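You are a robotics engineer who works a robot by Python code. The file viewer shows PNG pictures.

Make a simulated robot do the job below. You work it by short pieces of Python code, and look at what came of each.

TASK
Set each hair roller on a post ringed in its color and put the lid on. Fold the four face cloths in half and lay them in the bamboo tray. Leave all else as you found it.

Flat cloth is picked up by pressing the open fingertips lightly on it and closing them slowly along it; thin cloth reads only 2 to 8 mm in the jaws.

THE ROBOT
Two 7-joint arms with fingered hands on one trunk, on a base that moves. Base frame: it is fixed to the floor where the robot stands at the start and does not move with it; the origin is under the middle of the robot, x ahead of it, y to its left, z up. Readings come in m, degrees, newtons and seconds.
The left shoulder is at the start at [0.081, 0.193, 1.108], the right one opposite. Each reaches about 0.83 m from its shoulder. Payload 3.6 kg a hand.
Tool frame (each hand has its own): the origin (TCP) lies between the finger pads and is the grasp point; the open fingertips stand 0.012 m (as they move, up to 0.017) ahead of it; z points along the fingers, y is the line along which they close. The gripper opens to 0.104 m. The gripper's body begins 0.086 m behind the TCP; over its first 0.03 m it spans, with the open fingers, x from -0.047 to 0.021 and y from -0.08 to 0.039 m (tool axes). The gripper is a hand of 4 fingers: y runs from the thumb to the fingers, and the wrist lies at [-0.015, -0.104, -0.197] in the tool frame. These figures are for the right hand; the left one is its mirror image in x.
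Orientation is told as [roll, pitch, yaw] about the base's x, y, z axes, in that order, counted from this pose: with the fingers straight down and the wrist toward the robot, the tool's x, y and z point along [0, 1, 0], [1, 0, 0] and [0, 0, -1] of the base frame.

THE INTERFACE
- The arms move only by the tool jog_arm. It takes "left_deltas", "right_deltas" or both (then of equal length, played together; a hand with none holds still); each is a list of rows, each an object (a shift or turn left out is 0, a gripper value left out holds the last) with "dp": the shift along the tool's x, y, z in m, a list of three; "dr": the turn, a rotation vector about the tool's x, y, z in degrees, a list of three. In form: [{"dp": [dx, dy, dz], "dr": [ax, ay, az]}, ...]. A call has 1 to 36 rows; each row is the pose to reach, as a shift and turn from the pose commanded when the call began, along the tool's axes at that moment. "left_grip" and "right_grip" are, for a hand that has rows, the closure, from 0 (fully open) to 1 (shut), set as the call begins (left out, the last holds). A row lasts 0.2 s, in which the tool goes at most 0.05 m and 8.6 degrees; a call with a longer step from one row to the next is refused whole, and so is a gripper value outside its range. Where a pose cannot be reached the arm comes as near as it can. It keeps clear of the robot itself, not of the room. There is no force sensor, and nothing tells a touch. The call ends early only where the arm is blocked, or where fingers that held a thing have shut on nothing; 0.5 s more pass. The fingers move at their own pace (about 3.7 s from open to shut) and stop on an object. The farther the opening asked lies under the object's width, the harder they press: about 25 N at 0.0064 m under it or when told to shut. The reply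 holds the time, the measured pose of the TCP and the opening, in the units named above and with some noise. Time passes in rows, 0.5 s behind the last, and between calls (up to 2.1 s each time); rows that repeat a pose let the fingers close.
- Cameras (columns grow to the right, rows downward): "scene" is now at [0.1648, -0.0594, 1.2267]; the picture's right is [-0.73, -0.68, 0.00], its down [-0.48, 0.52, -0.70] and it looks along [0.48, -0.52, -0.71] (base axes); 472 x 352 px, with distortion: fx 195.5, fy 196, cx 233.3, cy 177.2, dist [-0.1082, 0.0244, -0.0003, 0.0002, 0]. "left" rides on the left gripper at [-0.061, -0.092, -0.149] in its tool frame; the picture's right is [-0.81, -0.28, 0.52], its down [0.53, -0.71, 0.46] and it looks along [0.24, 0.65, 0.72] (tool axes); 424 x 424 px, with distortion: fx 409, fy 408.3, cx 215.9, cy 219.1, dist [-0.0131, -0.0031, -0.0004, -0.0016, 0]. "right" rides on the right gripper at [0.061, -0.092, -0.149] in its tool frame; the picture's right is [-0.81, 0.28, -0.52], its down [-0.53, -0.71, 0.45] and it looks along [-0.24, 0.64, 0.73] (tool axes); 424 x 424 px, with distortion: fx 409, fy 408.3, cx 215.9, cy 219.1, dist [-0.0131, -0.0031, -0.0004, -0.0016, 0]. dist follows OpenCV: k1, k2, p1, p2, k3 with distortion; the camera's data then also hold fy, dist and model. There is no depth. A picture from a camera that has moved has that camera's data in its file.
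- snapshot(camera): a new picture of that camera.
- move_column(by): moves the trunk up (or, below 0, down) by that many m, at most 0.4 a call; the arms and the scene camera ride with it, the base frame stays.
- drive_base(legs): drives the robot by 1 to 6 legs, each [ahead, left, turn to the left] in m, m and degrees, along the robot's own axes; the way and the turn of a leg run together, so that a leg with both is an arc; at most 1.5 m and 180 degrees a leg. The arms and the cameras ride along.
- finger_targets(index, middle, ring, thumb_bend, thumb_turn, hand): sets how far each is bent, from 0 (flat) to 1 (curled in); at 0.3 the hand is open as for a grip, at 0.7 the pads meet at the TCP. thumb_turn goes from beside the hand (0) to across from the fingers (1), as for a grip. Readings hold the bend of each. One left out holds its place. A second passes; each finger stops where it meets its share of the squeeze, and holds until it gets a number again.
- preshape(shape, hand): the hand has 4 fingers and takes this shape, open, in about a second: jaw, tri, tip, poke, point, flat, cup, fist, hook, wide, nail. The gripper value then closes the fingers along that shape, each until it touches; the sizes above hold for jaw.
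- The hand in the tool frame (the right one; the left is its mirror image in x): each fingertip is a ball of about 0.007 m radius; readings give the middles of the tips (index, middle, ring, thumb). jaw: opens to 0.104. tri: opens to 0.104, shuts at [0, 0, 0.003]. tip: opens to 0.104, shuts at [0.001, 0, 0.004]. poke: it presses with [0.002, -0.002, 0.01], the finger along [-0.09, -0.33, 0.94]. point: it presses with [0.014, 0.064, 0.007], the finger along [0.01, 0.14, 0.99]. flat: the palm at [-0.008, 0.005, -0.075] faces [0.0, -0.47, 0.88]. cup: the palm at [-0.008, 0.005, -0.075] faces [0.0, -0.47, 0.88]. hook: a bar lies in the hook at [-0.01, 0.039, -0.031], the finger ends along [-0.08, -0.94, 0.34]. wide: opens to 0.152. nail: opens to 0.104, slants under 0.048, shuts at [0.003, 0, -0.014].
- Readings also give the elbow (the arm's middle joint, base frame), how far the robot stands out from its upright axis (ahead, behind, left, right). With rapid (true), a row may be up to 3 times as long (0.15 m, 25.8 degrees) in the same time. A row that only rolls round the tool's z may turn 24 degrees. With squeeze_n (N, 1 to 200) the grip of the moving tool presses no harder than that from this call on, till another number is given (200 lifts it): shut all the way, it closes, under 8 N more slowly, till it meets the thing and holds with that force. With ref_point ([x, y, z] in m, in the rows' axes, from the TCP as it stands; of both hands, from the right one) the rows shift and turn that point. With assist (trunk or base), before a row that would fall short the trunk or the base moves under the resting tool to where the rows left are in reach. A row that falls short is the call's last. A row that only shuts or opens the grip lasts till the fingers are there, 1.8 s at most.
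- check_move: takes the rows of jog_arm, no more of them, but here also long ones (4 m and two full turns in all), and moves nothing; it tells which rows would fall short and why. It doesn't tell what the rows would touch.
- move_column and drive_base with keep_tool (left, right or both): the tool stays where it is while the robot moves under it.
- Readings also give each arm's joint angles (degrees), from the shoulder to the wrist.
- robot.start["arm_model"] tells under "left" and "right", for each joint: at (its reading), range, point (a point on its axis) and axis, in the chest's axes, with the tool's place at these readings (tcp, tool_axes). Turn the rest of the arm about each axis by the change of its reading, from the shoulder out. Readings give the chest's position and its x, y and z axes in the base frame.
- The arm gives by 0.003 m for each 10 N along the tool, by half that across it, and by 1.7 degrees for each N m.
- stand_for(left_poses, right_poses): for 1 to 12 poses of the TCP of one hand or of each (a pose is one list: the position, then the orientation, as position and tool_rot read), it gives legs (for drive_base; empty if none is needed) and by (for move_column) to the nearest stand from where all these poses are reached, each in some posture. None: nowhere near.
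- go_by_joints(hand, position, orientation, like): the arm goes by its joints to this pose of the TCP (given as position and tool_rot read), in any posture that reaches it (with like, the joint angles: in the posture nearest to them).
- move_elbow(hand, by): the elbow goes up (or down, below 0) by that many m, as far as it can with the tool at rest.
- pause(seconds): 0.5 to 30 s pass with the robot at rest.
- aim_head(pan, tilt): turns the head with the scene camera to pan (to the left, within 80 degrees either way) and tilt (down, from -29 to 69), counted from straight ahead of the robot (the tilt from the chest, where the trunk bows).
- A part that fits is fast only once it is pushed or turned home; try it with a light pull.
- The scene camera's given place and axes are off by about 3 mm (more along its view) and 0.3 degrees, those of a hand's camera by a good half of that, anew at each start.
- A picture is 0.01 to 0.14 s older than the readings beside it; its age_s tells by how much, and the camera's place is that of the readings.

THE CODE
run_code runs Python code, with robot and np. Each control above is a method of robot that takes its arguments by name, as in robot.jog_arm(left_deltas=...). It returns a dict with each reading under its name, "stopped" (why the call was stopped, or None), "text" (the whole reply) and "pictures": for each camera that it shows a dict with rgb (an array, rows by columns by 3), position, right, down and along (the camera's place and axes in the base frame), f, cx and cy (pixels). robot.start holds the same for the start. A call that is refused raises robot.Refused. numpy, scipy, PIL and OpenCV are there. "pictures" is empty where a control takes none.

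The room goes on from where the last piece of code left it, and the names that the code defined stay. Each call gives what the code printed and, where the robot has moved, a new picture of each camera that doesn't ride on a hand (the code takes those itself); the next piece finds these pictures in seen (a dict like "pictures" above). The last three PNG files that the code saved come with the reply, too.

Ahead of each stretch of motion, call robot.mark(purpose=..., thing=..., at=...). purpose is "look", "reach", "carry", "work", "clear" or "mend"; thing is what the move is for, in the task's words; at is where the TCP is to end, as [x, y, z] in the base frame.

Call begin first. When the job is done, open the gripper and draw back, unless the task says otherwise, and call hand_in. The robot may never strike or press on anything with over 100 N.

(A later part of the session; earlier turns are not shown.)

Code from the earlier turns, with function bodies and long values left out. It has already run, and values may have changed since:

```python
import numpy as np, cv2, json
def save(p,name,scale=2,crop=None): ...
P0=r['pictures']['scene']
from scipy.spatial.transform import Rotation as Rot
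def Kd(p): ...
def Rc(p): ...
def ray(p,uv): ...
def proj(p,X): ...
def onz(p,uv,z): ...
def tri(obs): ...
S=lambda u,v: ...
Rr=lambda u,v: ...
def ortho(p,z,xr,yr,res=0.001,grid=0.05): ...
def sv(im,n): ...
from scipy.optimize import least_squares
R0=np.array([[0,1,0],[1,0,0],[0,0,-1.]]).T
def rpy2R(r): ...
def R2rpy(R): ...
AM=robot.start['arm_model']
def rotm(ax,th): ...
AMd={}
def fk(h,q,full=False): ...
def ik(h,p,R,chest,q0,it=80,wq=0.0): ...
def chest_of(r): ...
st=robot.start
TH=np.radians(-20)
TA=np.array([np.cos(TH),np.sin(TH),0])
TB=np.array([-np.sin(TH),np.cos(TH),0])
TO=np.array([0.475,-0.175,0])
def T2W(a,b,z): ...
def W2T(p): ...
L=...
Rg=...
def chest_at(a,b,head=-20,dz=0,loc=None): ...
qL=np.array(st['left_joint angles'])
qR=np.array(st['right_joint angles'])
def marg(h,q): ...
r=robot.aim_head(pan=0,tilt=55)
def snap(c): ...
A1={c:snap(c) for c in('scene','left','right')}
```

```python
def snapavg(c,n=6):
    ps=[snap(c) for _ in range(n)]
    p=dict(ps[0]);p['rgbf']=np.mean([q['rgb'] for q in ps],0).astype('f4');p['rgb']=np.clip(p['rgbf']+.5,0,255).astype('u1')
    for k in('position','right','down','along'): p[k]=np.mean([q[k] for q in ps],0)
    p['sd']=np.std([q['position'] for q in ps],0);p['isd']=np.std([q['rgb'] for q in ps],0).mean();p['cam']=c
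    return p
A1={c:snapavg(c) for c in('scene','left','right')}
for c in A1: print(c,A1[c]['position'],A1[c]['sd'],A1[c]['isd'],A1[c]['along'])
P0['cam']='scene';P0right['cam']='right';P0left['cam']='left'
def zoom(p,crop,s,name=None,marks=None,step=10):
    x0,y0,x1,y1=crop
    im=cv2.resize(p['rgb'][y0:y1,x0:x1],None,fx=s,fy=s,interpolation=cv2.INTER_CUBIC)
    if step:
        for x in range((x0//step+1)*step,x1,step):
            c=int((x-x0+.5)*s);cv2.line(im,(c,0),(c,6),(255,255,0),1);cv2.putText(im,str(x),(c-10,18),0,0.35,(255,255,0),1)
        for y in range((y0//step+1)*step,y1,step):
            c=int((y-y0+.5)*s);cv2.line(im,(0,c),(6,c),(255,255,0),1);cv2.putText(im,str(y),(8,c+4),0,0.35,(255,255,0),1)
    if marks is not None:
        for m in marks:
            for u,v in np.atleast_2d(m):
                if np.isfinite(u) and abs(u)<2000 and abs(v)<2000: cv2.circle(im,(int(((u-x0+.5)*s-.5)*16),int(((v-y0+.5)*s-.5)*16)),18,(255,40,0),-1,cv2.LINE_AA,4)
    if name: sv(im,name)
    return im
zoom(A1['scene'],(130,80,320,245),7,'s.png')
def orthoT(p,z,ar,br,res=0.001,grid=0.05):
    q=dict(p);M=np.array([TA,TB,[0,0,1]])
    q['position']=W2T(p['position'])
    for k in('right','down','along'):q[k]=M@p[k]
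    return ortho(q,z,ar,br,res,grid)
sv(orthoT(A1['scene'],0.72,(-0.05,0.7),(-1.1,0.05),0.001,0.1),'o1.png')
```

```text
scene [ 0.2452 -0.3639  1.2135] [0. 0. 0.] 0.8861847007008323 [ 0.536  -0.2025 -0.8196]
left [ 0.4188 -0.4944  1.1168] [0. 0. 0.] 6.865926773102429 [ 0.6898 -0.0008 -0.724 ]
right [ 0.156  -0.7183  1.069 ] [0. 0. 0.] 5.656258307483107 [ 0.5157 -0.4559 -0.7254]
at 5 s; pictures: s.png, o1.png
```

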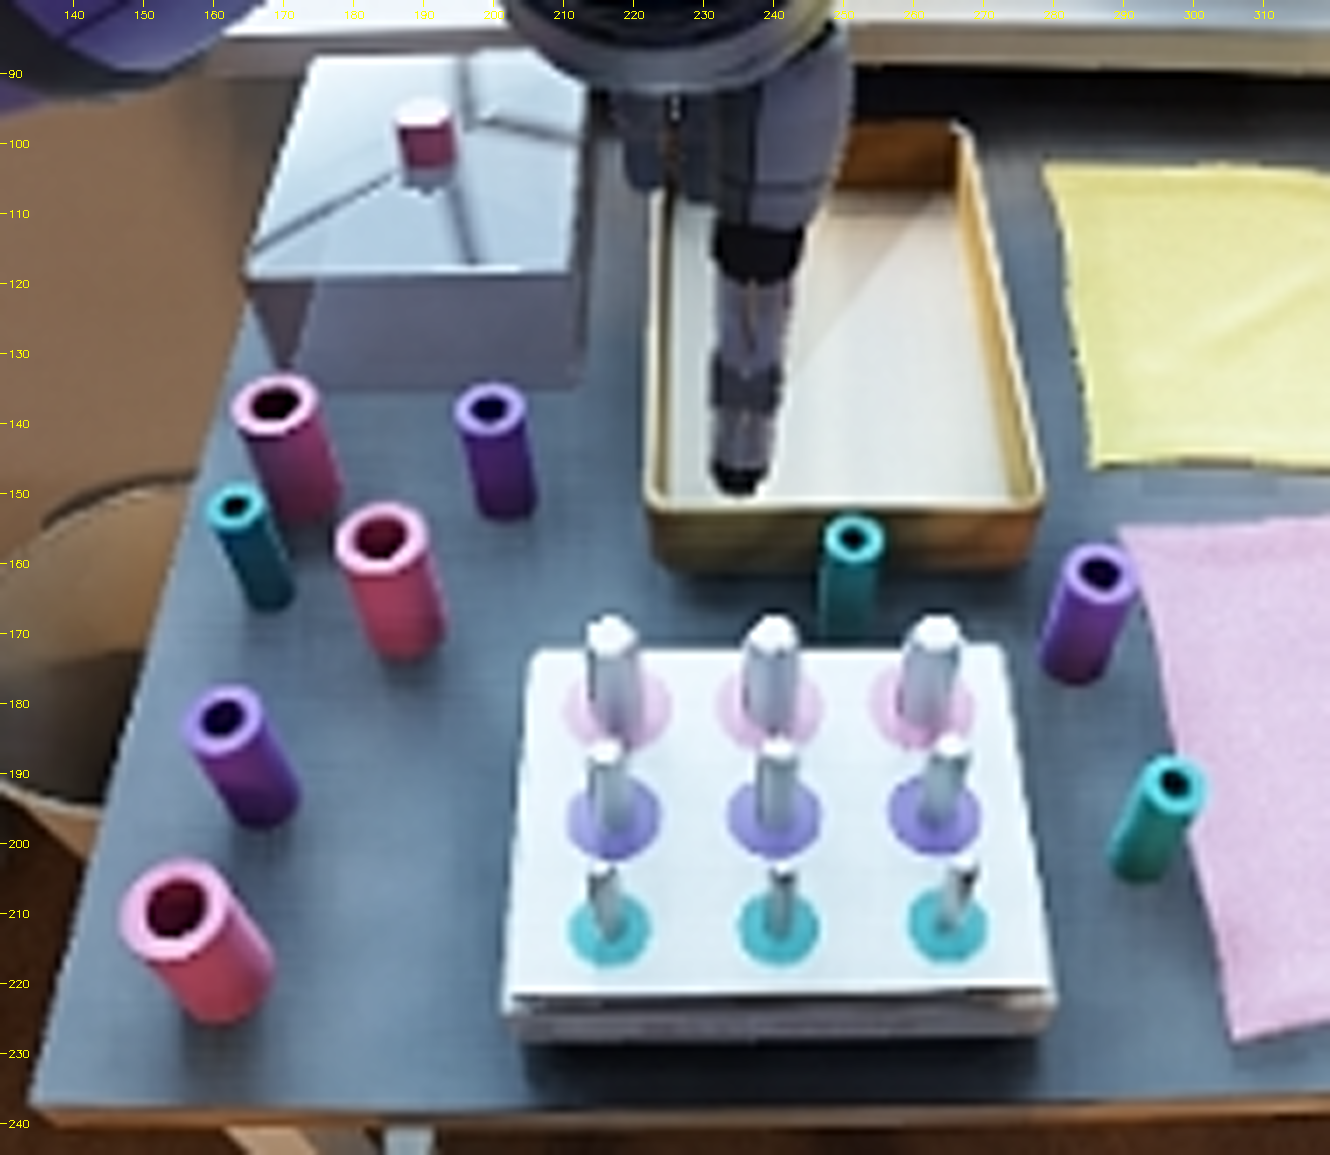

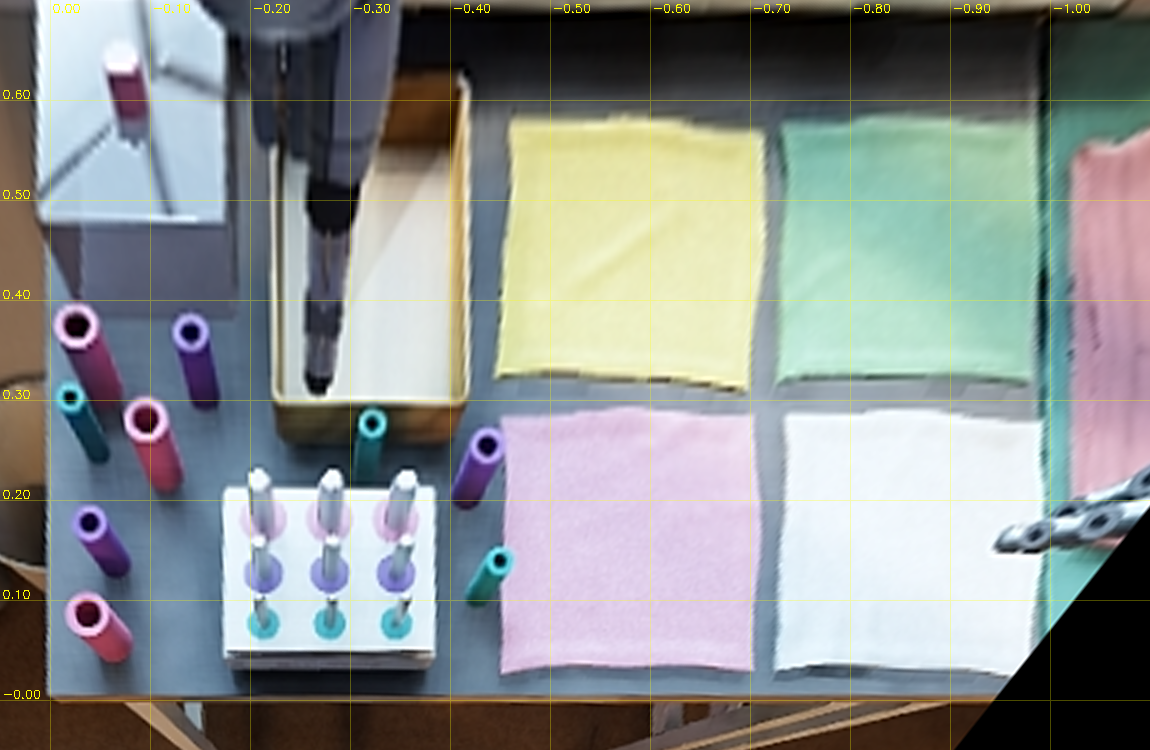

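```python
from scipy.ndimage import map_coordinates, gaussian_filter
def imf(p):
    if 'g' not in p:
        a=p.get('rgbf',p['rgb'].astype('f4')); p['g']=gaussian_filter(a,(0.5,0.5,0))
    return p['g']
def samp(p,uv):
    g=imf(p);return np.stack([map_coordinates(g[...,c],[uv[...,1],uv[...,0]],order=3,prefilter=False,mode='nearest') for c in range(3)],-1)
def edges(p,uv,nrm,w,dirv=None):
    t=np.arange(-w-.5,w+.51,0.25)
    pr=samp(p,uv[:,None]+t[None,:,None]*nrm[:,None])
    d=pr[:,4:]-pr[:,:-4];tt=t[2:-2]
    m=np.linalg.norm(d,axis=-1) if dirv is None else np.maximum(d@(np.array(dirv)/np.linalg.norm(dirv)),0)
    i=np.argmax(m,1);ok=(i>0)&(i<len(tt)-1);ii=np.clip(i,1,len(tt)-2);k=np.arange(len(uv))
    a,b,c=m[k,ii-1],m[k,ii],m[k,ii+1];off=np.clip(0.5*(a-c)/(a-2*b+c-1e-9),-1,1)*0.25
    H,W=p['rgb'].shape[:2];ok&=(uv[:,0]>2)&(uv[:,0]<W-3)&(uv[:,1]>2)&(uv[:,1]<H-3)
    return tt[ii]+off,b*ok
def circ(X,r,n=48,ang=None):
    a=np.linspace(0,2*np.pi,n,endpoint=False) if ang is None else ang
    return np.array(X)+r*np.c_[np.cos(a),np.sin(a),0*a]
def fit_circle(p,X,r,dirv=None,ws=(3,2,1.5),fixr=False,minm=6,skip=None):
    x=np.array([X[0],X[1],r]);a=np.linspace(0,2*np.pi,60,endpoint=False)
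    if skip is not None: # leave out the side hidden by a post
        v=np.array(X)-p['position'];a0=np.arctan2(v[1],v[0]);a=a[np.abs((a-a0+np.pi)%(2*np.pi)-np.pi)>np.radians(skip)]
    for w in ws:
        uv=proj(p,circ([x[0],x[1],X[2]],x[2],ang=a));tg=proj(p,circ([x[0],x[1],X[2]],x[2],ang=a+0.01))-uv
        nr=np.c_[tg[:,1],-tg[:,0]];nr/=np.linalg.norm(nr,axis=1)[:,None]
        c=proj(p,np.array([x[0],x[1],X[2]]));nr*=np.sign(((uv-c)*nr).sum(1))[:,None]
        o,m=edges(p,uv,nr,w,dirv);ok=m>max(minm,0.3*np.percentile(m,70))
        if ok.sum()<12: return None
        E=uv+o[:,None]*nr
        f=lambda y:np.r_[((proj(p,circ([y[0],y[1],X[2]],y[2],ang=a))-E)*nr).sum(1)[ok],(y[2]-r)*(1e5 if fixr else 300)]
        s=least_squares(f,x,loss='cauchy',f_scale=0.3,x_scale=1e-3);x=s.x
    C=np.array([x[0],x[1],X[2]])
    return dict(X=C,r=x[2],uv=proj(p,C),n=int((np.abs(s.fun[:-1])<0.5).sum()),rms=np.median(np.abs(s.fun[:-1])),E=E[ok])
Z7=lambda u,v:np.array([130+(u+.5)/7-.5,80+(v+.5)/7-.5])
sc=A1['scene']
ROL={'K1':(177,908),'P1':(224,718),'T1':(234,505),'K2':(275,404),'K3':(381,538),'P2':(489,408),'T2':(853,538),'P3':(1100,573),'T3':(1174,783)}
RIN={'K':0.0105,'P':0.008,'T':0.0055};ROUT={'K':0.018,'P':0.0145,'T':0.0115};RRING={'K':0.021,'P':0.0175,'T':0.0148}
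PTS={}
for k,uv in ROL.items(): PTS[k]=onz(sc,Z7(*uv),0.779)
for k,uv in {'K_L':(617,709),'K_M':(770,708),'K_R':(923,707),'P_L':(613,816),'P_M':(775,815),'P_R':(934,814),'T_L':(609,928),'T_M':(779,926),'T_R':(947,924)}.items():
    PTS['ring'+k]=onz(sc,Z7(*uv),0.758)
for k in PTS: print(k,W2T(PTS[k]))
PICS={'s0':P0,'r0':P0right,'s1':A1['scene'],'l1':A1['left']}
def measure(p,keys,show=None):
    out={}
    for k in keys:
        if k.startswith('ring'):
            c=k[4];f=fit_circle(p,PTS[k],RRING[c],dirv={'K':(0,1,0.3),'P':(1,1,0.2),'T':(1,0.3,0.3)}[c],skip=55,ws=(3,2,1.5) if p['cam']=='scene' else (7,4,2,1.5))
        else: f=fit_circle(p,PTS[k],RIN[k[0]],dirv=(1,1,1),ws=(2,1.5,1.5) if p['cam']=='scene' else (6,3,2,1.5))
        if f: out[k]=f; print(k,W2T(f['X']),'r%.4f'%f['r'],f['n'],'%.2f'%f['rms'])
    return out
M={}
M['s0']=measure(P0,list(PTS));print()
M['s1']=measure(sc,list(PTS));print()
M['r0']=measure(P0right,['K1','P1','T1','K2','K3','P2','ringK_L','ringP_L','ringT_L','ringT_M','ringP_M']);print()
M['l1']=measure(A1['left'],['T1','T2','ringK_L','ringK_M'])
zoom(sc,(130,80,320,245),7,'s.png',[f['E'] for f in M['s1'].values()])
zoom(P0right,(0,0,300,340),3,'r.png',[f['E'] for f in M['r0'].values()],step=20)
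zoom(A1['left'],(100,220,424,424),3,'l.png',[f['E'] for f in M['l1'].values()],step=20)
```

```text
K1 [ 0.058  -0.0642  0.779 ]
P1 [ 0.1385 -0.0657  0.779 ]
T1 [ 0.2491 -0.0475  0.779 ]
K2 [ 0.3114 -0.054   0.779 ]
K3 [ 0.2289 -0.1151  0.779 ]
P2 [ 0.3061 -0.1539  0.779 ]
T2 [ 0.2259 -0.3139  0.779 ]
P3 [ 0.2062 -0.4154  0.779 ]
T3 [ 0.1051 -0.4263  0.779 ]
ringK_L [ 0.1551 -0.2161  0.758 ]
ringK_M [ 0.1549 -0.2774  0.758 ]
ringK_R [ 0.1546 -0.339   0.758 ]
ringP_L [ 0.1061 -0.2161  0.758 ]
ringP_M [ 0.1058 -0.2779  0.758 ]
ringP_R [ 0.1054 -0.3387  0.758 ]
ringT_L [ 0.0597 -0.2162  0.758 ]
ringT_M [ 0.0598 -0.2779  0.758 ]
ringT_R [ 0.0596 -0.339   0.758 ]
K1 [ 0.0583 -0.0647  0.779 ] r0.0110 60 0.03
P1 [ 0.1386 -0.0664  0.779 ] r0.0076 60 0.03
T1 [ 0.2489 -0.0496  0.779 ] r0.0048 60 0.03
K2 [ 0.3125 -0.0551  0.779 ] r0.0103 60 0.05
K3 [ 0.2299 -0.116   0.779 ] r0.0100 60 0.06
P2 [ 0.3068 -0.1558  0.779 ] r0.0067 60 0.06
T2 [ 0.2284 -0.3159  0.779 ] r0.0054 60 0.14
P3 [ 0.2085 -0.4178  0.779 ] r0.0072 60 0.05
T3 [ 0.1064 -0.4281  0.779 ] r0.0058 60 0.08
ringK_L [ 0.1576 -0.2295  0.758 ] r0.0210 25 0.17
ringK_M [ 0.1565 -0.279   0.758 ] r0.0103 40 0.12
ringK_R [ 0.148  -0.3369  0.758 ] r0.0124 32 0.22
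ringP_L [ 0.1063 -0.2176  0.758 ] r0.0175 33 0.09
ringP_M [ 0.1053 -0.2778  0.758 ] r0.0175 42 0.07
ringP_R [ 0.1063 -0.3402  0.758 ] r0.0175 42 0.04
ringT_L [ 0.0593 -0.2172  0.758 ] r0.0142 42 0.06
ringT_M [ 0.0601 -0.2789  0.758 ] r0.0140 42 0.04
ringT_R [ 0.0594 -0.3394  0.758 ] r0.0142 42 0.04

K1 [ 0.0579 -0.0637  0.779 ] r0.0113 60 0.07
P1 [ 0.1384 -0.0651  0.779 ] r0.0081 60 0.04
T1 [ 0.2487 -0.0479  0.779 ] r0.0054 60 0.04
K2 [ 0.3118 -0.0537  0.779 ] r0.0107 60 0.05
K3 [ 0.2293 -0.1146  0.779 ] r0.0112 60 0.06
P2 [ 0.3057 -0.1539  0.779 ] r0.0077 60 0.05
T2 [ 0.2257 -0.3138  0.779 ] r0.0053 60 0.02
P3 [ 0.2062 -0.4154  0.779 ] r0.0080 60 0.05
T3 [ 0.105  -0.4266  0.779 ] r0.0055 60 0.07
ringK_L [ 0.1552 -0.2222  0.758 ] r0.0164 31 0.24
ringK_M [ 0.1557 -0.2773  0.758 ] r0.0217 32 0.05
ringK_R [ 0.1554 -0.3384  0.758 ] r0.0215 33 0.10
ringP_L [ 0.1054 -0.2163  0.758 ] r0.0180 41 0.06
ringP_M [ 0.1056 -0.2775  0.758 ] r0.0180 41 0.05
ringP_R [ 0.1055 -0.3387  0.758 ] r0.0180 42 0.07
ringT_L [ 0.0594 -0.2164  0.758 ] r0.0146 42 0.05
ringT_M [ 0.0593 -0.2776  0.758 ] r0.0146 42 0.05
ringT_R [ 0.0592 -0.3389  0.758 ] r0.0145 41 0.08

K1 [ 0.0551 -0.0673  0.779 ] r0.0116 60 0.15
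P1 [ 0.1339 -0.069   0.779 ] r0.0086 60 0.12
T1 [ 0.2422 -0.0524  0.779 ] r0.0062 60 0.08
K2 [ 0.3046 -0.0579  0.779 ] r0.0112 60 0.09
K3 [ 0.2239 -0.1179  0.779 ] r0.0114 60 0.11
P2 [ 0.2992 -0.157   0.779 ] r0.0084 60 0.05
ringK_L [ 0.1519 -0.2181  0.758 ] r0.0216 29 0.08
ringP_L [ 0.1025 -0.218   0.758 ] r0.0181 35 0.06
ringT_L [ 0.0568 -0.2179  0.758 ] r0.0147 42 0.05
ringT_M [ 0.057  -0.2784  0.758 ] r0.0147 41 0.07
ringP_M [ 0.1024 -0.2784  0.758 ] r0.0182 36 0.09

T1 [ 0.2473 -0.0442  0.779 ] r0.0059 60 0.16
T2 [ 0.2251 -0.3091  0.779 ] r0.0061 60 0.08
ringK_L [ 0.1553 -0.212   0.758 ] r0.0217 33 0.05
ringK_M [ 0.1553 -0.2729  0.758 ] r0.0218 42 0.06
at 5 s; pictures: s.png, r.png, l.png
```

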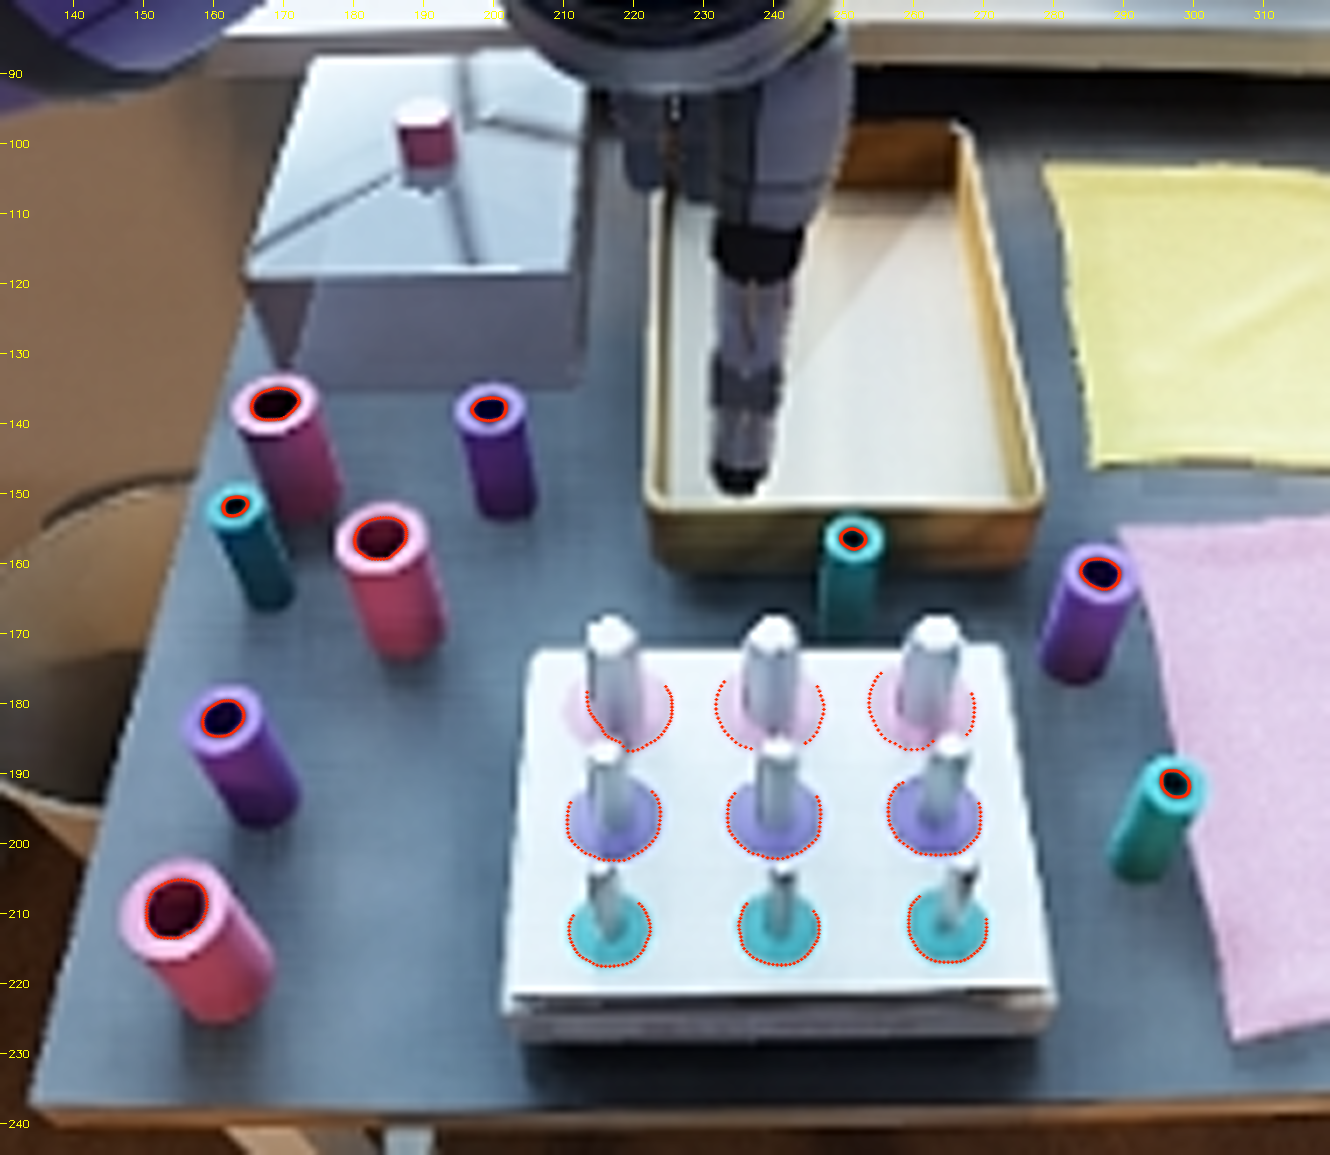

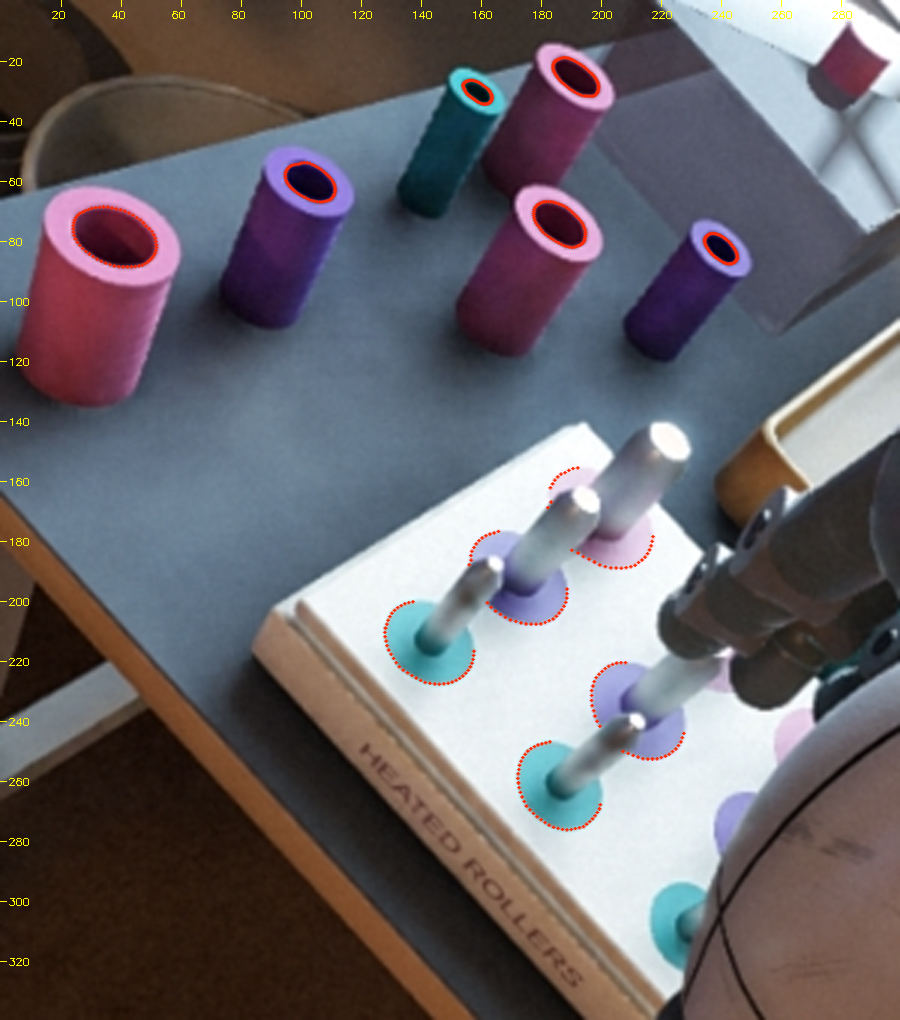

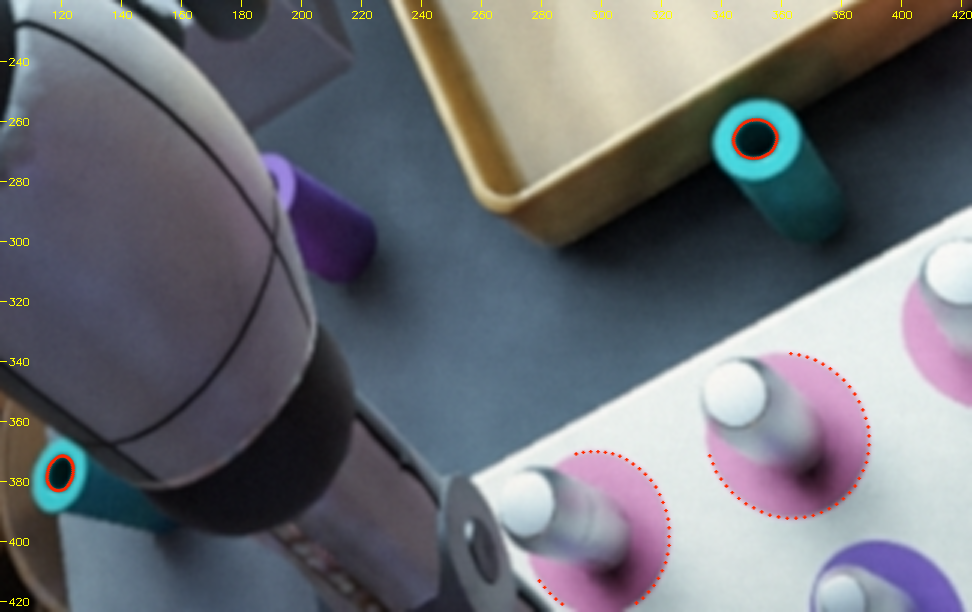

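```python
robot.mark(purpose='reach',thing='teal hair roller',at=[float(x) for x in T2W(0.105,-0.427,0.767)])
r=robot.preshape(shape='tri',hand='right');print(r['text']);last=r
p=snapavg('right',3);save(p,'right.png',2)
# mirrored posture for the right arm
ch=chest_of(r)
for seed in ([100,50,-90,110,60,-60,0],[100,50,90,110,-60,-60,0],[-100,50,90,110,-60,60,0],[100,50,90,110,-60,60,0]):
    for P,y in(((0.105,-0.427,0.85),45),((0.06,-0.339,0.81),45)):
        q,e,pts=ik('right',T2W(*P),rpy2R([0,0,y-20]),ch,seed,wq=0.1,it=200);print(seed,q.round(0),'%.3f'%e,W2T(pts[3]))
```

```text
clock: 5.6
left_position: [0.5262, -0.4699, 0.9677]
left_tool_rot: [0.0, 0.0, -20.5]
left_finger_gap: 0.1037
left_shape: jaw
left_bend: [0.3, 0.3, 0.3, 0.3, 0.97]
left_fingertips: [[-0.0058, 0.0578, 0.0034], [0.011, 0.0591, 0.0037], [0.0282, 0.0606, -0.0002], [-0.0007, -0.059, 0.0017]]
left_joint angles: [126.2, 25.7, -83.0, 120.1, 60.3, -97.6, 90.5]
left_elbow: [0.531, -0.148, 1.132]
right_position: [0.2201, -0.8076, 0.9191]
right_tool_rot: [0.1, 0.1, -20.7]
right_finger_gap: 0.1022
right_shape: tri
right_bend: [0.31, 0.3, 0.93, 0.3, 0.97]
right_fingertips: [[0.009, 0.058, 0.0025], [-0.0095, 0.0587, 0.0043], [-0.0247, -0.007, -0.0513], [0.0, -0.0598, 0.0023]]
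right_joint angles: [51.5, 142.0, -59.9, 136.2, -35.8, 3.2, 149.1]
right_elbow: [-0.05, -0.685, 1.33]
trunk travel left (down, up): [-0.34, 0.196]
robot x, y, heading: [0.0724, -0.3014, -20.7]
stands out: [0.56, 0.28, 0.36, 0.52]
chest position: [0.1348, -0.3222, 1.1187]
chest axes: [[0.7923, -0.2976, -0.5327], [0.3517, 0.9361, 0.0], [0.4986, -0.1873, 0.8463]]
head pan, tilt: [-0.1, 55.0]
[100, 50, -90, 110, 60, -60, 0] [ 98.  72. -76. 130.  70. -52.  15.] 0.000 [-0.1403 -0.7359  1.0633]
[100, 50, -90, 110, 60, -60, 0] [ 91.  58. -80. 138.  45. -60.  38.] 0.000 [-0.0922 -0.6988  1.0145]
[100, 50, 90, 110, -60, -60, 0] [169. -16. 146. 128. -79. -53. 171.] 0.228 [-0.028  -0.3775  1.3131]
[100, 50, 90, 110, -60, -60, 0] [169. -22. 146. 142. -65. -42. 171.] 0.294 [-0.0335 -0.3479  1.3068]
[-100, 50, 90, 110, -60, 60, 0] [ -61.  109.   82.  129. -109.   46.  171.] 0.118 [-0.131  -0.7353  1.096 ]
[-100, 50, 90, 110, -60, 60, 0] [ -65.  133.  106.  143. -131.   85.  171.] 0.342 [-0.0245 -0.6594  1.0872]
[100, 50, 90, 110, -60, 60, 0] [160. -22. 146. 130. 113.  68.  33.] 0.033 [-0.0046 -0.3482  1.2691]
[100, 50, 90, 110, -60, 60, 0] [160. -22. 146. 143. 135.  70.  24.] 0.194 [-0.0044 -0.3482  1.2688]
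at 6 s; pictures: scene, right.png
```

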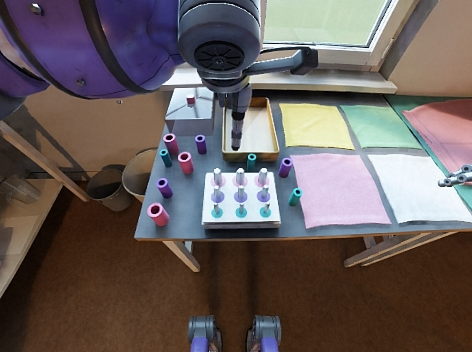

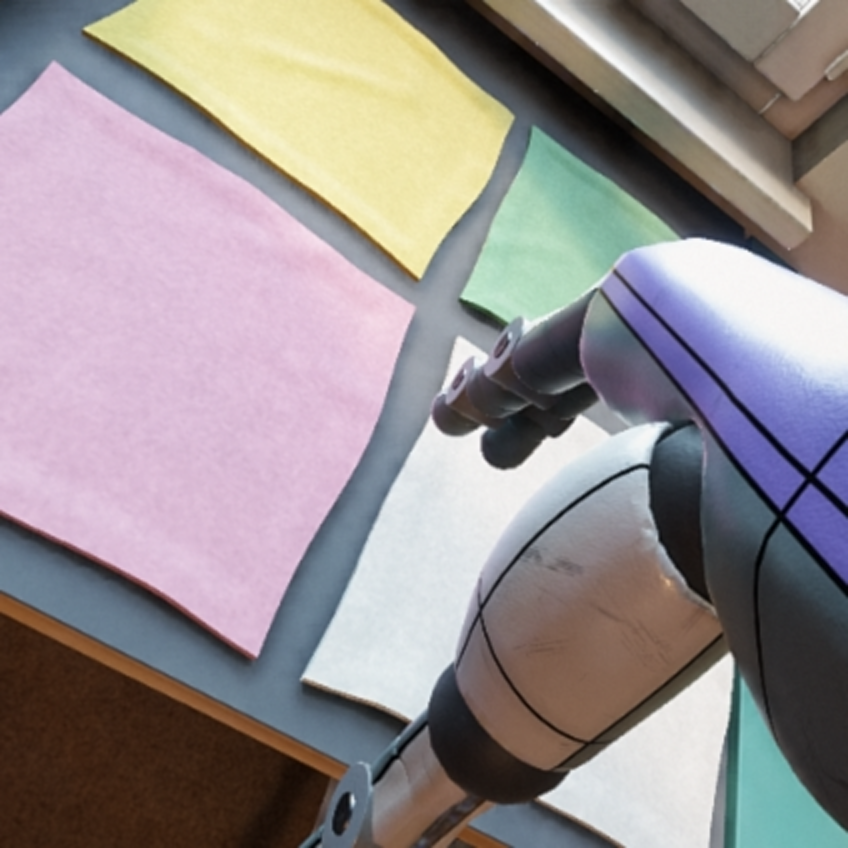

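```python
def RT(yaw,pitch=0,roll=0):  # orientation in table terms
    return Rot.from_euler('z',TH).as_matrix()@rpy2R([roll,pitch,yaw])
CMD={}
def meas(h,r=None):
    r=r or last; return np.array(r[h+'_position'],float),rpy2R(r[h+'_tool_rot'])
def dense(p0,R0_,wps,blend=0.03):
    P=[np.array(p0)]+[np.array(w[0],float) for w in wps];Rs=[R0_]+[w[1] for w in wps]
    n=len(P)-1
    def at(s):
        i=min(int(s),n-1);t=s-i
        return P[i]+(P[i+1]-P[i])*t, Rot.from_matrix(Rs[i])*Rot.from_rotvec((Rot.from_matrix(Rs[i]).inv()*Rot.from_matrix(Rs[i+1])).as_rotvec()*t)
    L=[max(np.linalg.norm(P[i+1]-P[i]),1e-6) for i in range(n)]
    bl=[0]+[(blend if np.isscalar(blend) else blend[i-1]) for i in range(1,n)]+[0]
    out=[]
    for i in range(n):
        t0=min(bl[i]/L[i],0.5);t1=1-min(bl[i+1]/L[i],0.5)
        vm=wps[i][2] if len(wps[i])>2 else None
        for t in np.linspace(t0,t1,30): out.append((*at(min(i+t,n)),vm))
        if i<n-1 and bl[i+1]>0:
            a=at(i+t1);b=at(i+1);c=at(i+1+min(bl[i+1]/L[i+1],0.5))
            for t in np.linspace(0,1,20)[1:-1]:
                p=(1-t)**2*a[0]+2*t*(1-t)*b[0]+t*t*c[0]
                rv=(1-t)**2*(b[1].inv()*a[1]).as_rotvec()+t*t*(b[1].inv()*c[1]).as_rotvec()
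                out.append((p,b[1]*Rot.from_rotvec(rv),vm))
    return out
def timed(D,v=0.042,w=7.5,acc=0.016,n=None):
    Pp=np.array([d[0] for d in D]);Rr_=Rot.concatenate([d[1] for d in D])
    dl=np.linalg.norm(np.diff(Pp,axis=0),axis=1);da=np.degrees((Rr_[:-1].inv()*Rr_[1:]).magnitude())
    ds=np.maximum(np.maximum(dl,da*v/w),1e-9);vm=np.array([d[2] or v for d in D],float)
    vm[0]=vm[-1]=0.002
    for i in range(1,len(vm)): vm[i]=min(vm[i],np.sqrt(vm[i-1]**2+2*acc*ds[i-1]))
    for i in range(len(vm)-2,-1,-1): vm[i]=min(vm[i],np.sqrt(vm[i+1]**2+2*acc*ds[i]))
    T=np.r_[0,np.cumsum(2*ds/(vm[1:]+vm[:-1]))]
    N=n or max(1,int(np.ceil(T[-1]-0.2)));out=[]
    for t in np.linspace(0,T[-1],N+1)[1:]:
        i=min(np.searchsorted(T,t,side='right')-1,len(T)-2);f=(t-T[i])/(T[i+1]-T[i])
        out.append((Pp[i]+(Pp[i+1]-Pp[i])*f,(Rr_[i]*Rot.from_rotvec((Rr_[i].inv()*Rr_[i+1]).as_rotvec()*f)).as_matrix()))
    return out
def torows(p0,R0_,poses):
    return [dict(dp=[float(x) for x in R0_.T@(p-p0)],dr=[float(x) for x in Rot.from_matrix(R0_.T@R).as_rotvec(degrees=True)]) for p,R in poses]
def start_pose(h,contact):
    return CMD[h] if (contact and h in CMD) else meas(h)
def plan(paths,contact=False,blend=0.03,hold=0,pre=0,**kw):
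    S_={h:start_pose(h,contact) for h in paths};D={h:dense(*S_[h],paths[h],blend) for h in paths}
    N=max(len(timed(D[h],**kw)) for h in paths)
    out={}
    for h in paths:
        ps=timed(D[h],n=N,**kw);out[h]=[S_[h]]*pre+ps+[ps[-1]]*hold
    return S_,out
def report(r,hs):
    for h in hs:
        p,R=meas(h,r);e=''
        if h in CMD: e='err(mm) %s %.1fdeg'%((W2T(p)-W2T(CMD[h][0])).round(4)*1000,np.degrees(Rot.from_matrix(R@CMD[h][1].T).magnitude()))
        print(h,W2T(p),np.round(R2rpy(Rot.from_euler('z',-TH).as_matrix()@R),1),e,'gap',r[h+'_finger_gap'],'q',np.round(r[h+'_joint angles']).astype(int))
    print('t',r['clock'],'stopped',r['stopped'],'chest',W2T(r['chest position']))
def go(left=None,right=None,lg=None,rg=None,contact=False,check=False,extra={},**kw):
    global last
    paths={h:w for h,w in(('left',left),('right',right)) if w is not None}
    S_,out=plan(paths,contact,**kw)
    args={h+'_deltas':torows(*S_[h],out[h]) for h in paths}
    if check:
        r=robot.check_move(**args);print(len(list(out.values())[0]),'rows;',r['text']);return out
    if lg is not None:args['left_grip']=float(lg)
    if rg is not None:args['right_grip']=float(rg)
    r=robot.jog_arm(**args,**extra);last=r
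    for h in paths: CMD[h]=out[h][-1]
    report(r,paths)
    if r['stopped']: print(r['text'].split('clock')[0])
    return r
def grip(h,g,n=1,contact=True,**extra):
    global last
    r=robot.jog_arm(**{h+'_deltas':[{}]*n,h+'_grip':float(g)},**extra);last=r;report(r,[h]);print(r[h+'_fingertips']);return r
def mark(p,t,X): robot.mark(purpose=p,thing=t,at=[round(float(x),4) for x in X])
def g_of(w): return float(np.clip(1-w/0.104,0,1))
def camat(h,p,R):
    s=1 if h=='right' else -1;ref=A1[h];pm,Rm=A1pose[h]
    q={k:ref[k] for k in('f','fy','cx','cy','dist')};q['position']=p+R@(Rm.T@(ref['position']-pm))
    for k in('right','down','along'):q[k]=R@(Rm.T@ref[k])
    return q
A1pose={h:meas(h) for h in('left','right')}
print('shelf post foot',W2T(onz(sc,np.array([265,605])/3,0)),W2T(onz(sc,np.array([0,880])/3,0.15)))
wl=[(T2W(0.17,-0.01,0.91),RT(-85))]
go(left=wl,check=True)
c=camat('left',*wl[0])
for k in PTS: print(k,proj(c,PTS[k]).round(0),end='; ')
```

```text
shelf post foot [0.4903 0.8046 0.    ] [-0.1191  0.9408  0.15  ]
14 rows; every row is in reach
left fingertips at the last pose, as now bent (base frame): [[0.611, -0.297, 0.907], [0.627, -0.302, 0.906], [0.643, -0.307, 0.91], [0.647, -0.185, 0.908]]
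K1 [439. 221.]; P1 [331. 271.]; T1 [212. 350.]; K2 [149. 370.]; K3 [215. 268.]; P2 [143. 270.]; T2 [183. 128.]; P3 [183.  73.]; T3 [247.  22.]; ringK_L [266. 162.]; ringK_M [251. 125.]; ringK_R [238.  94.]; ringP_L [309. 137.]; ringP_M [290. 101.]; ringP_R [273.  71.]; ringT_L [353. 111.]; ringT_M [329.  76.]; ringT_R [308.  48.];
at 6 s; pictures: scene
```

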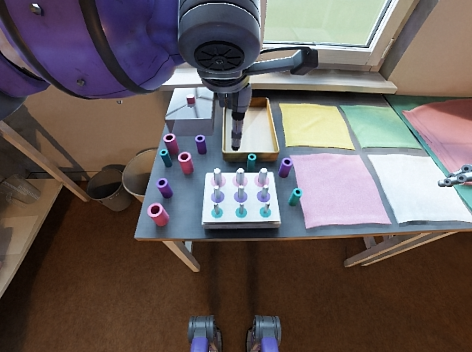

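```python
mark('reach','teal hair roller',T2W(0.249,-0.048,0.767))
last=robot.preshape(shape='tri',hand='left')
go(left=wl,lg=g_of(0.05))
tgt=(T2W(0.105,-0.455,0.885),RT(60))
q1,e,pts=ik('right',*tgt,chest_of(last),[98,72,-76,130,70,-52,15],wq=0.1);print(q1.round(0),e)
q0=np.array(last['right_joint angles']);cp,cR=chest_of(last)
for t in np.linspace(0,1,7):
    p,R=fk('right',q0+(q1-q0)*t);print(W2T(cR@p+cp))
A2={'left':snapavg('left'),'scene':snapavg('scene',3)}
save(A2['left'],'left.png',2)
```

```text
left [ 0.17   -0.0102  0.91  ] [  0.1  -0.3 -85. ] err(mm) [ 0.  -0.2  0. ] 0.3deg gap 0.0498 q [111  65 -75  93 117 -74 -60]
t 9.8 stopped None chest [-0.2692 -0.2546  1.119 ]
[100.  75. -70. 123.  94. -56. -16.] 6.737819160614078e-06
[-0.023  -0.6819  0.9192]
[ 0.0391 -0.6814  0.9237]
[ 0.084  -0.6841  0.9178]
[ 0.113  -0.6678  0.8967]
[ 0.1281 -0.619   0.8732]
[ 0.1266 -0.5421  0.8659]
[ 0.105 -0.455  0.885]
at 10 s; pictures: scene, left.png
```

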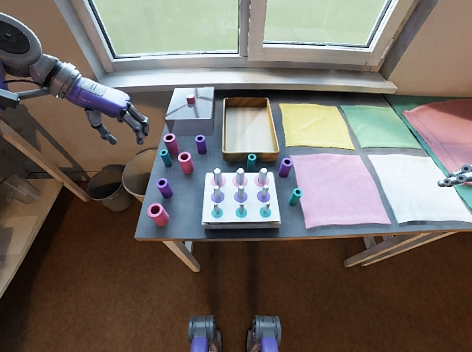

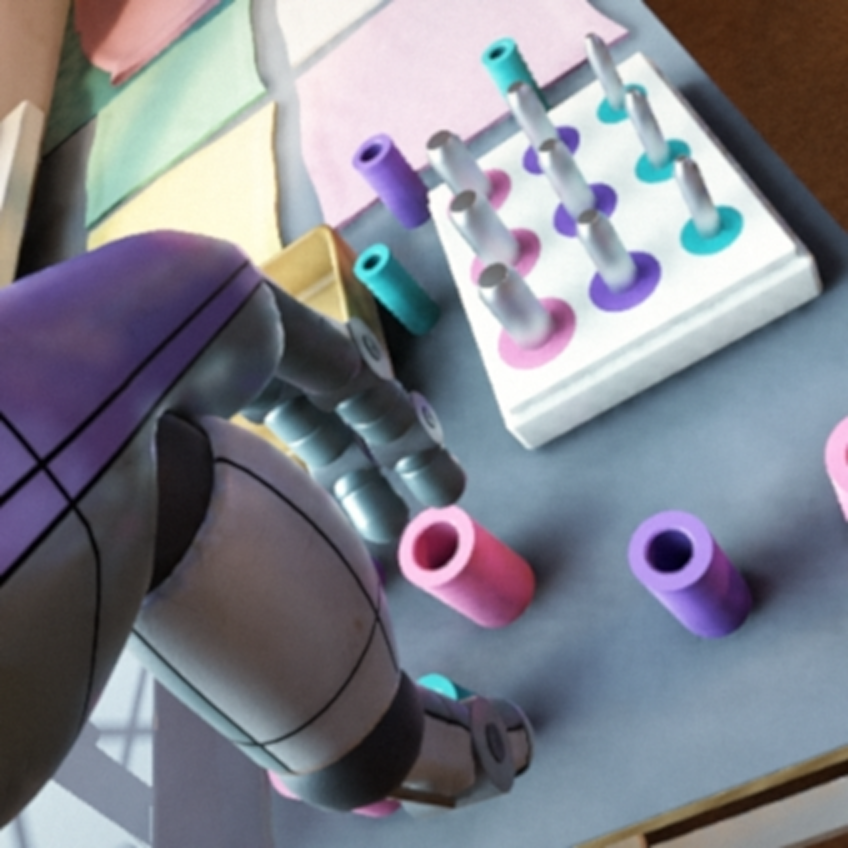

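```python
mark('reach','teal hair roller',T2W(0.105,-0.427,0.767))
last=robot.go_by_joints(hand='right',position=[float(x) for x in tgt[0]],orientation=[float(x) for x in R2rpy(tgt[1])],like=[float(x) for x in q1])
CMD['right']=tgt;report(last,['right','left'])
A3={c:snapavg(c) for c in('scene','left','right')}
save(A3['right'],'right.png',2);save(A3['left'],'left.png',2);save(A3['scene'],'scene.png',3)
```

```text
right [ 0.1048 -0.455   0.8854] [-0.1 -0.3 59.8] err(mm) [-0.2  0.   0.4] 0.4deg gap 0.102 q [ 96  74 -65 123  93 -57 -16]
left [ 0.17   -0.0104  0.91  ] [  0.   -0.2 -84.9] err(mm) [ 0.  -0.4  0. ] 0.2deg gap 0.0498 q [111  65 -76  93 117 -74 -60]
t 13.4 stopped None chest [-0.2693 -0.2547  1.1189]
at 13 s; pictures: scene, right.png, left.png, scene.png
```

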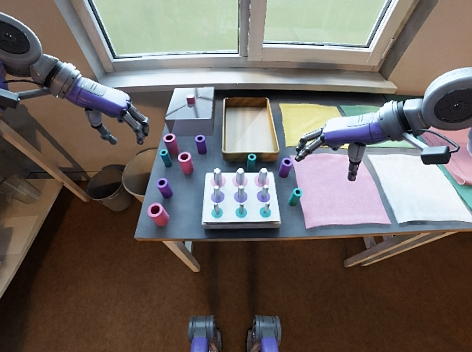

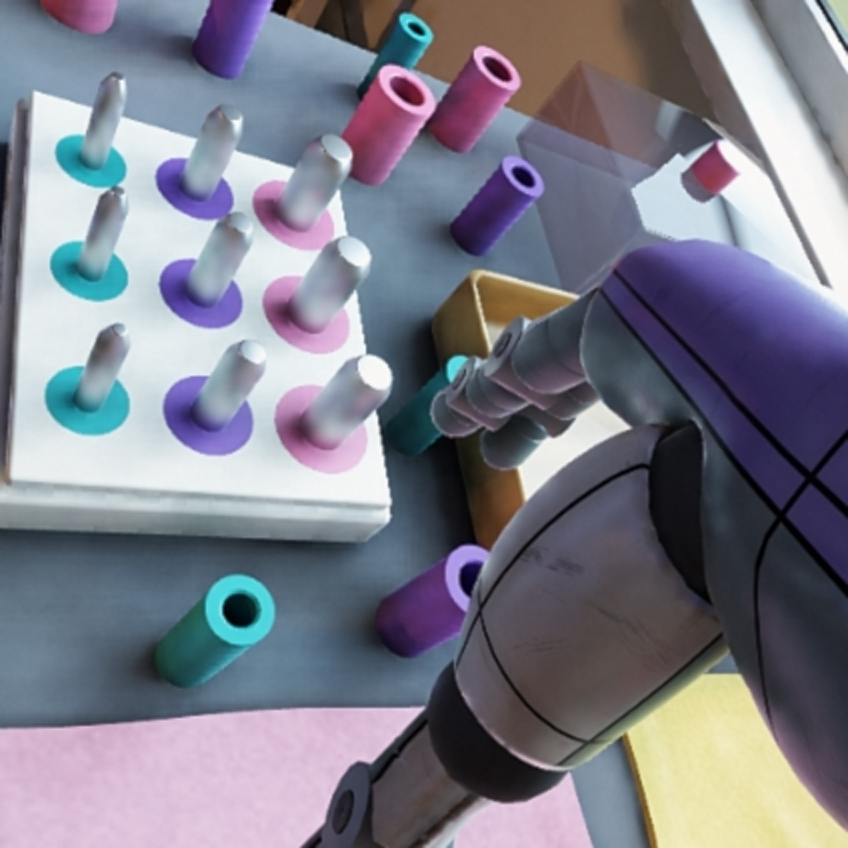

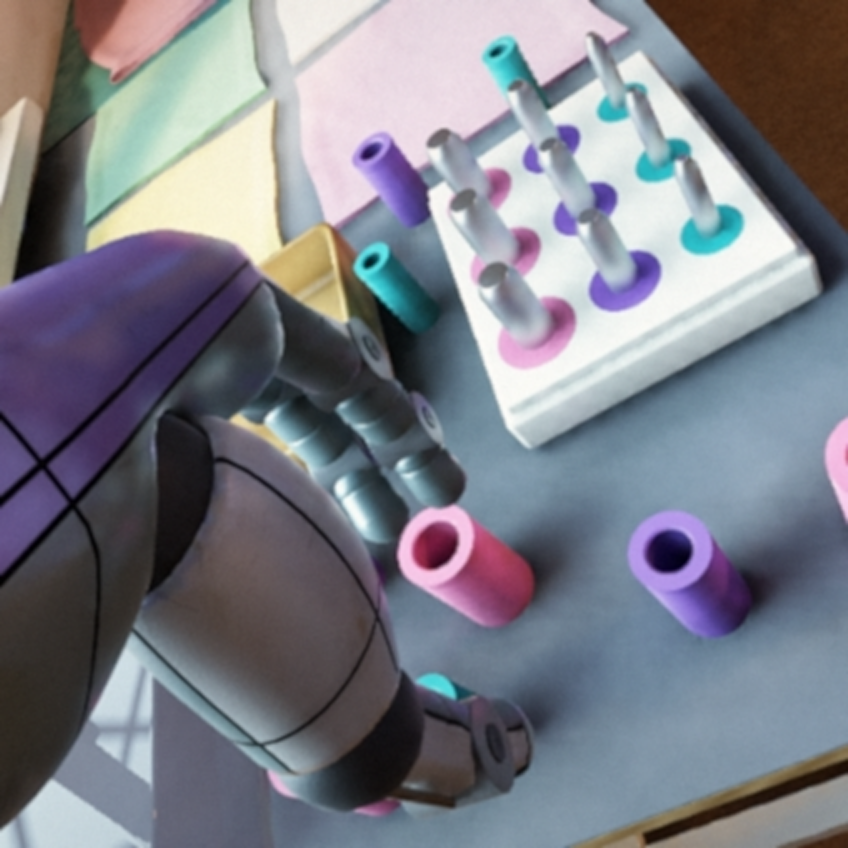

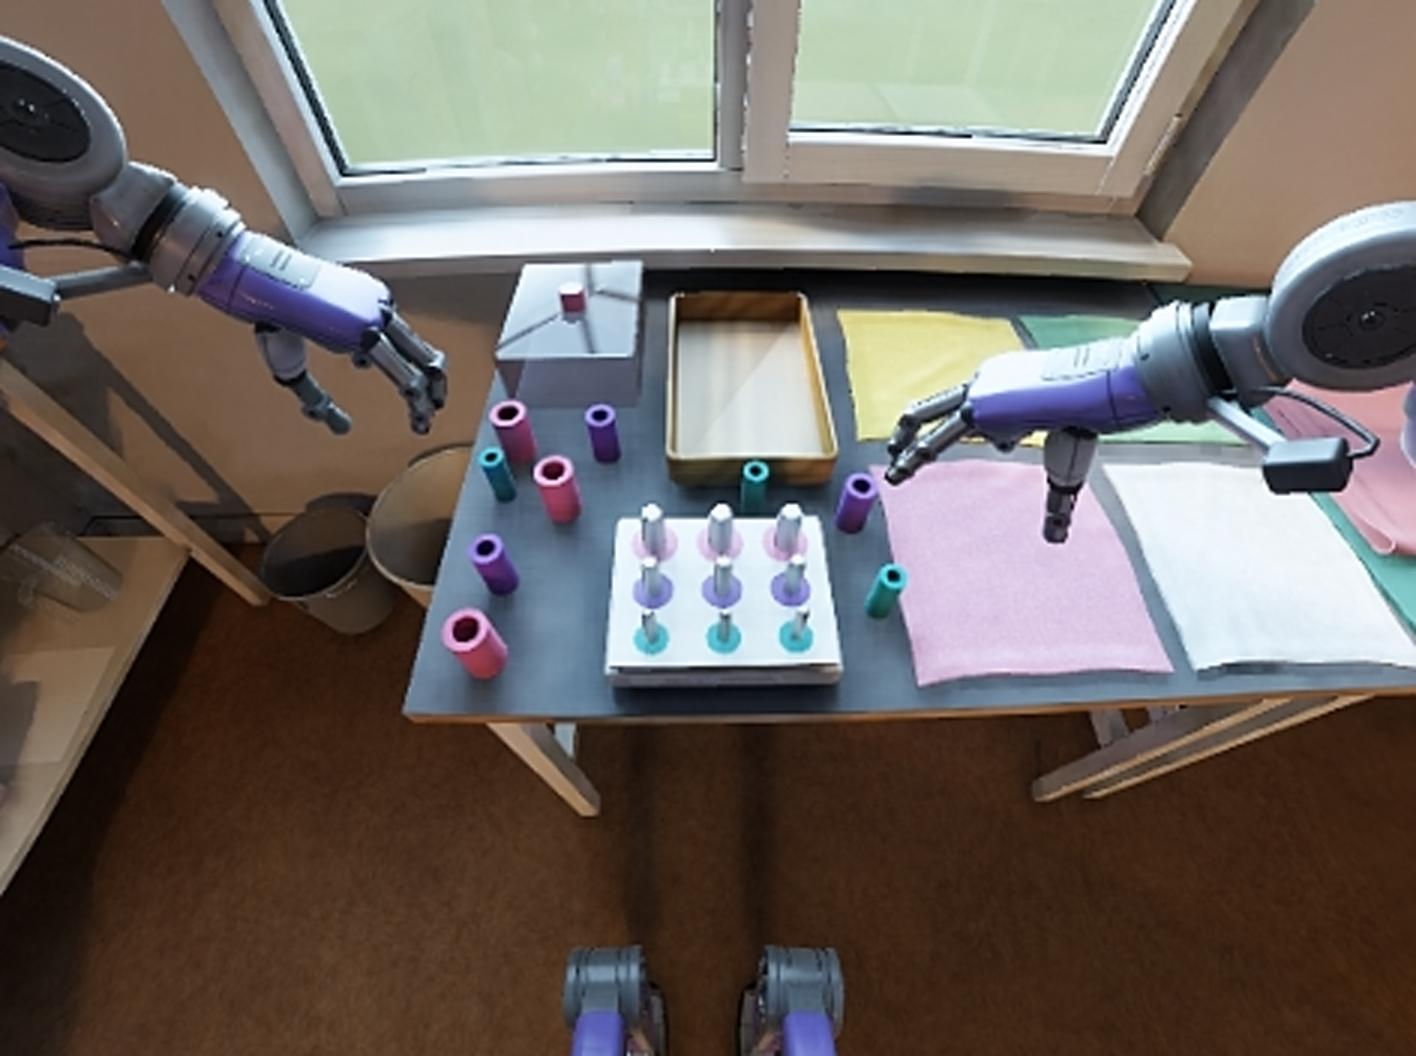

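```python
RIN={'K':0.0115,'P':0.0085,'T':0.006};RRING={'K':0.0217,'P':0.0182,'T':0.0147}
CAL={c:np.zeros(6) for c in('scene','left','right')}
def corr(p,cal=None,ex=None):
    c=(CAL[p['cam']] if cal is None else cal).copy()
    if ex is not None:c=c+ex
    R=Rc(p);q=dict(p);q['position']=p['position']+R@c[:3];R2=R@Rot.from_rotvec(c[3:]).as_matrix()
    q['right'],q['down'],q['along']=R2.T;return q
imf(A3['left']);imf(A3['right'])
PICS.update(l3=A3['left'],r3=A3['right'])
rings=[k for k in PTS if k.startswith('ring')]
M['l3']=measure(PICS['l3'],['P1','K3','T2','P3','T3']+rings);print()
M['r3']=measure(PICS['r3'],['T1','K2','K3','P2','T3']+rings)
zoom(PICS['l3'],(150,0,424,330),3,'l.png',[f['E'] for f in M['l3'].values()],step=20)
zoom(PICS['r3'],(0,0,300,350),3,'r.png',[f['E'] for f in M['r3'].values()],step=20)
```

```text
P1 [ 0.1381 -0.0618  0.779 ] r0.0085 55 0.12
K3 [ 0.2291 -0.1114  0.779 ] r0.0114 54 0.19
T2 [ 0.2262 -0.3105  0.779 ] r0.0054 60 0.09
P3 [ 0.2072 -0.4117  0.779 ] r0.0076 57 0.20
T3 [ 0.1064 -0.4221  0.779 ] r0.0049 59 0.09
ringK_L [ 0.1563 -0.2125  0.758 ] r0.0216 42 0.04
ringK_M [ 0.1555 -0.2731  0.758 ] r0.0207 25 0.07
ringK_R [ 0.1569 -0.3343  0.758 ] r0.0217 26 0.08
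ringP_L [ 0.1064 -0.2125  0.758 ] r0.0181 41 0.05
ringP_M [ 0.1065 -0.2733  0.758 ] r0.0180 33 0.05
ringP_R [ 0.1068 -0.3342  0.758 ] r0.0180 32 0.07
ringT_L [ 0.0604 -0.2124  0.758 ] r0.0146 42 0.03
ringT_M [ 0.0605 -0.2733  0.758 ] r0.0144 34 0.04
ringT_R [ 0.0607 -0.3344  0.758 ] r0.0145 33 0.05

T1 [ 0.2451 -0.0533  0.779 ] r0.0055 60 0.12
K2 [ 0.3073 -0.0584  0.779 ] r0.0110 58 0.12
K3 [ 0.2262 -0.1185  0.779 ] r0.0111 60 0.09
P2 [ 0.3015 -0.1572  0.779 ] r0.0082 60 0.11
T3 [ 0.1045 -0.4249  0.779 ] r0.0064 44 0.30
ringK_L [ 0.1543 -0.2182  0.758 ] r0.0215 36 0.07
ringK_M [ 0.1544 -0.2783  0.758 ] r0.0216 41 0.06
ringK_R [ 0.1546 -0.3385  0.758 ] r0.0216 42 0.08
ringP_L [ 0.105  -0.2183  0.758 ] r0.0180 38 0.06
ringP_M [ 0.1051 -0.2784  0.758 ] r0.0181 42 0.04
ringP_R [ 0.1052 -0.3386  0.758 ] r0.0181 42 0.04
ringT_L [ 0.0595 -0.2184  0.758 ] r0.0145 38 0.07
ringT_M [ 0.0596 -0.2784  0.758 ] r0.0146 42 0.06
ringT_R [ 0.0597 -0.3385  0.758 ] r0.0147 42 0.05
at 13 s; pictures: l.png, r.png
```

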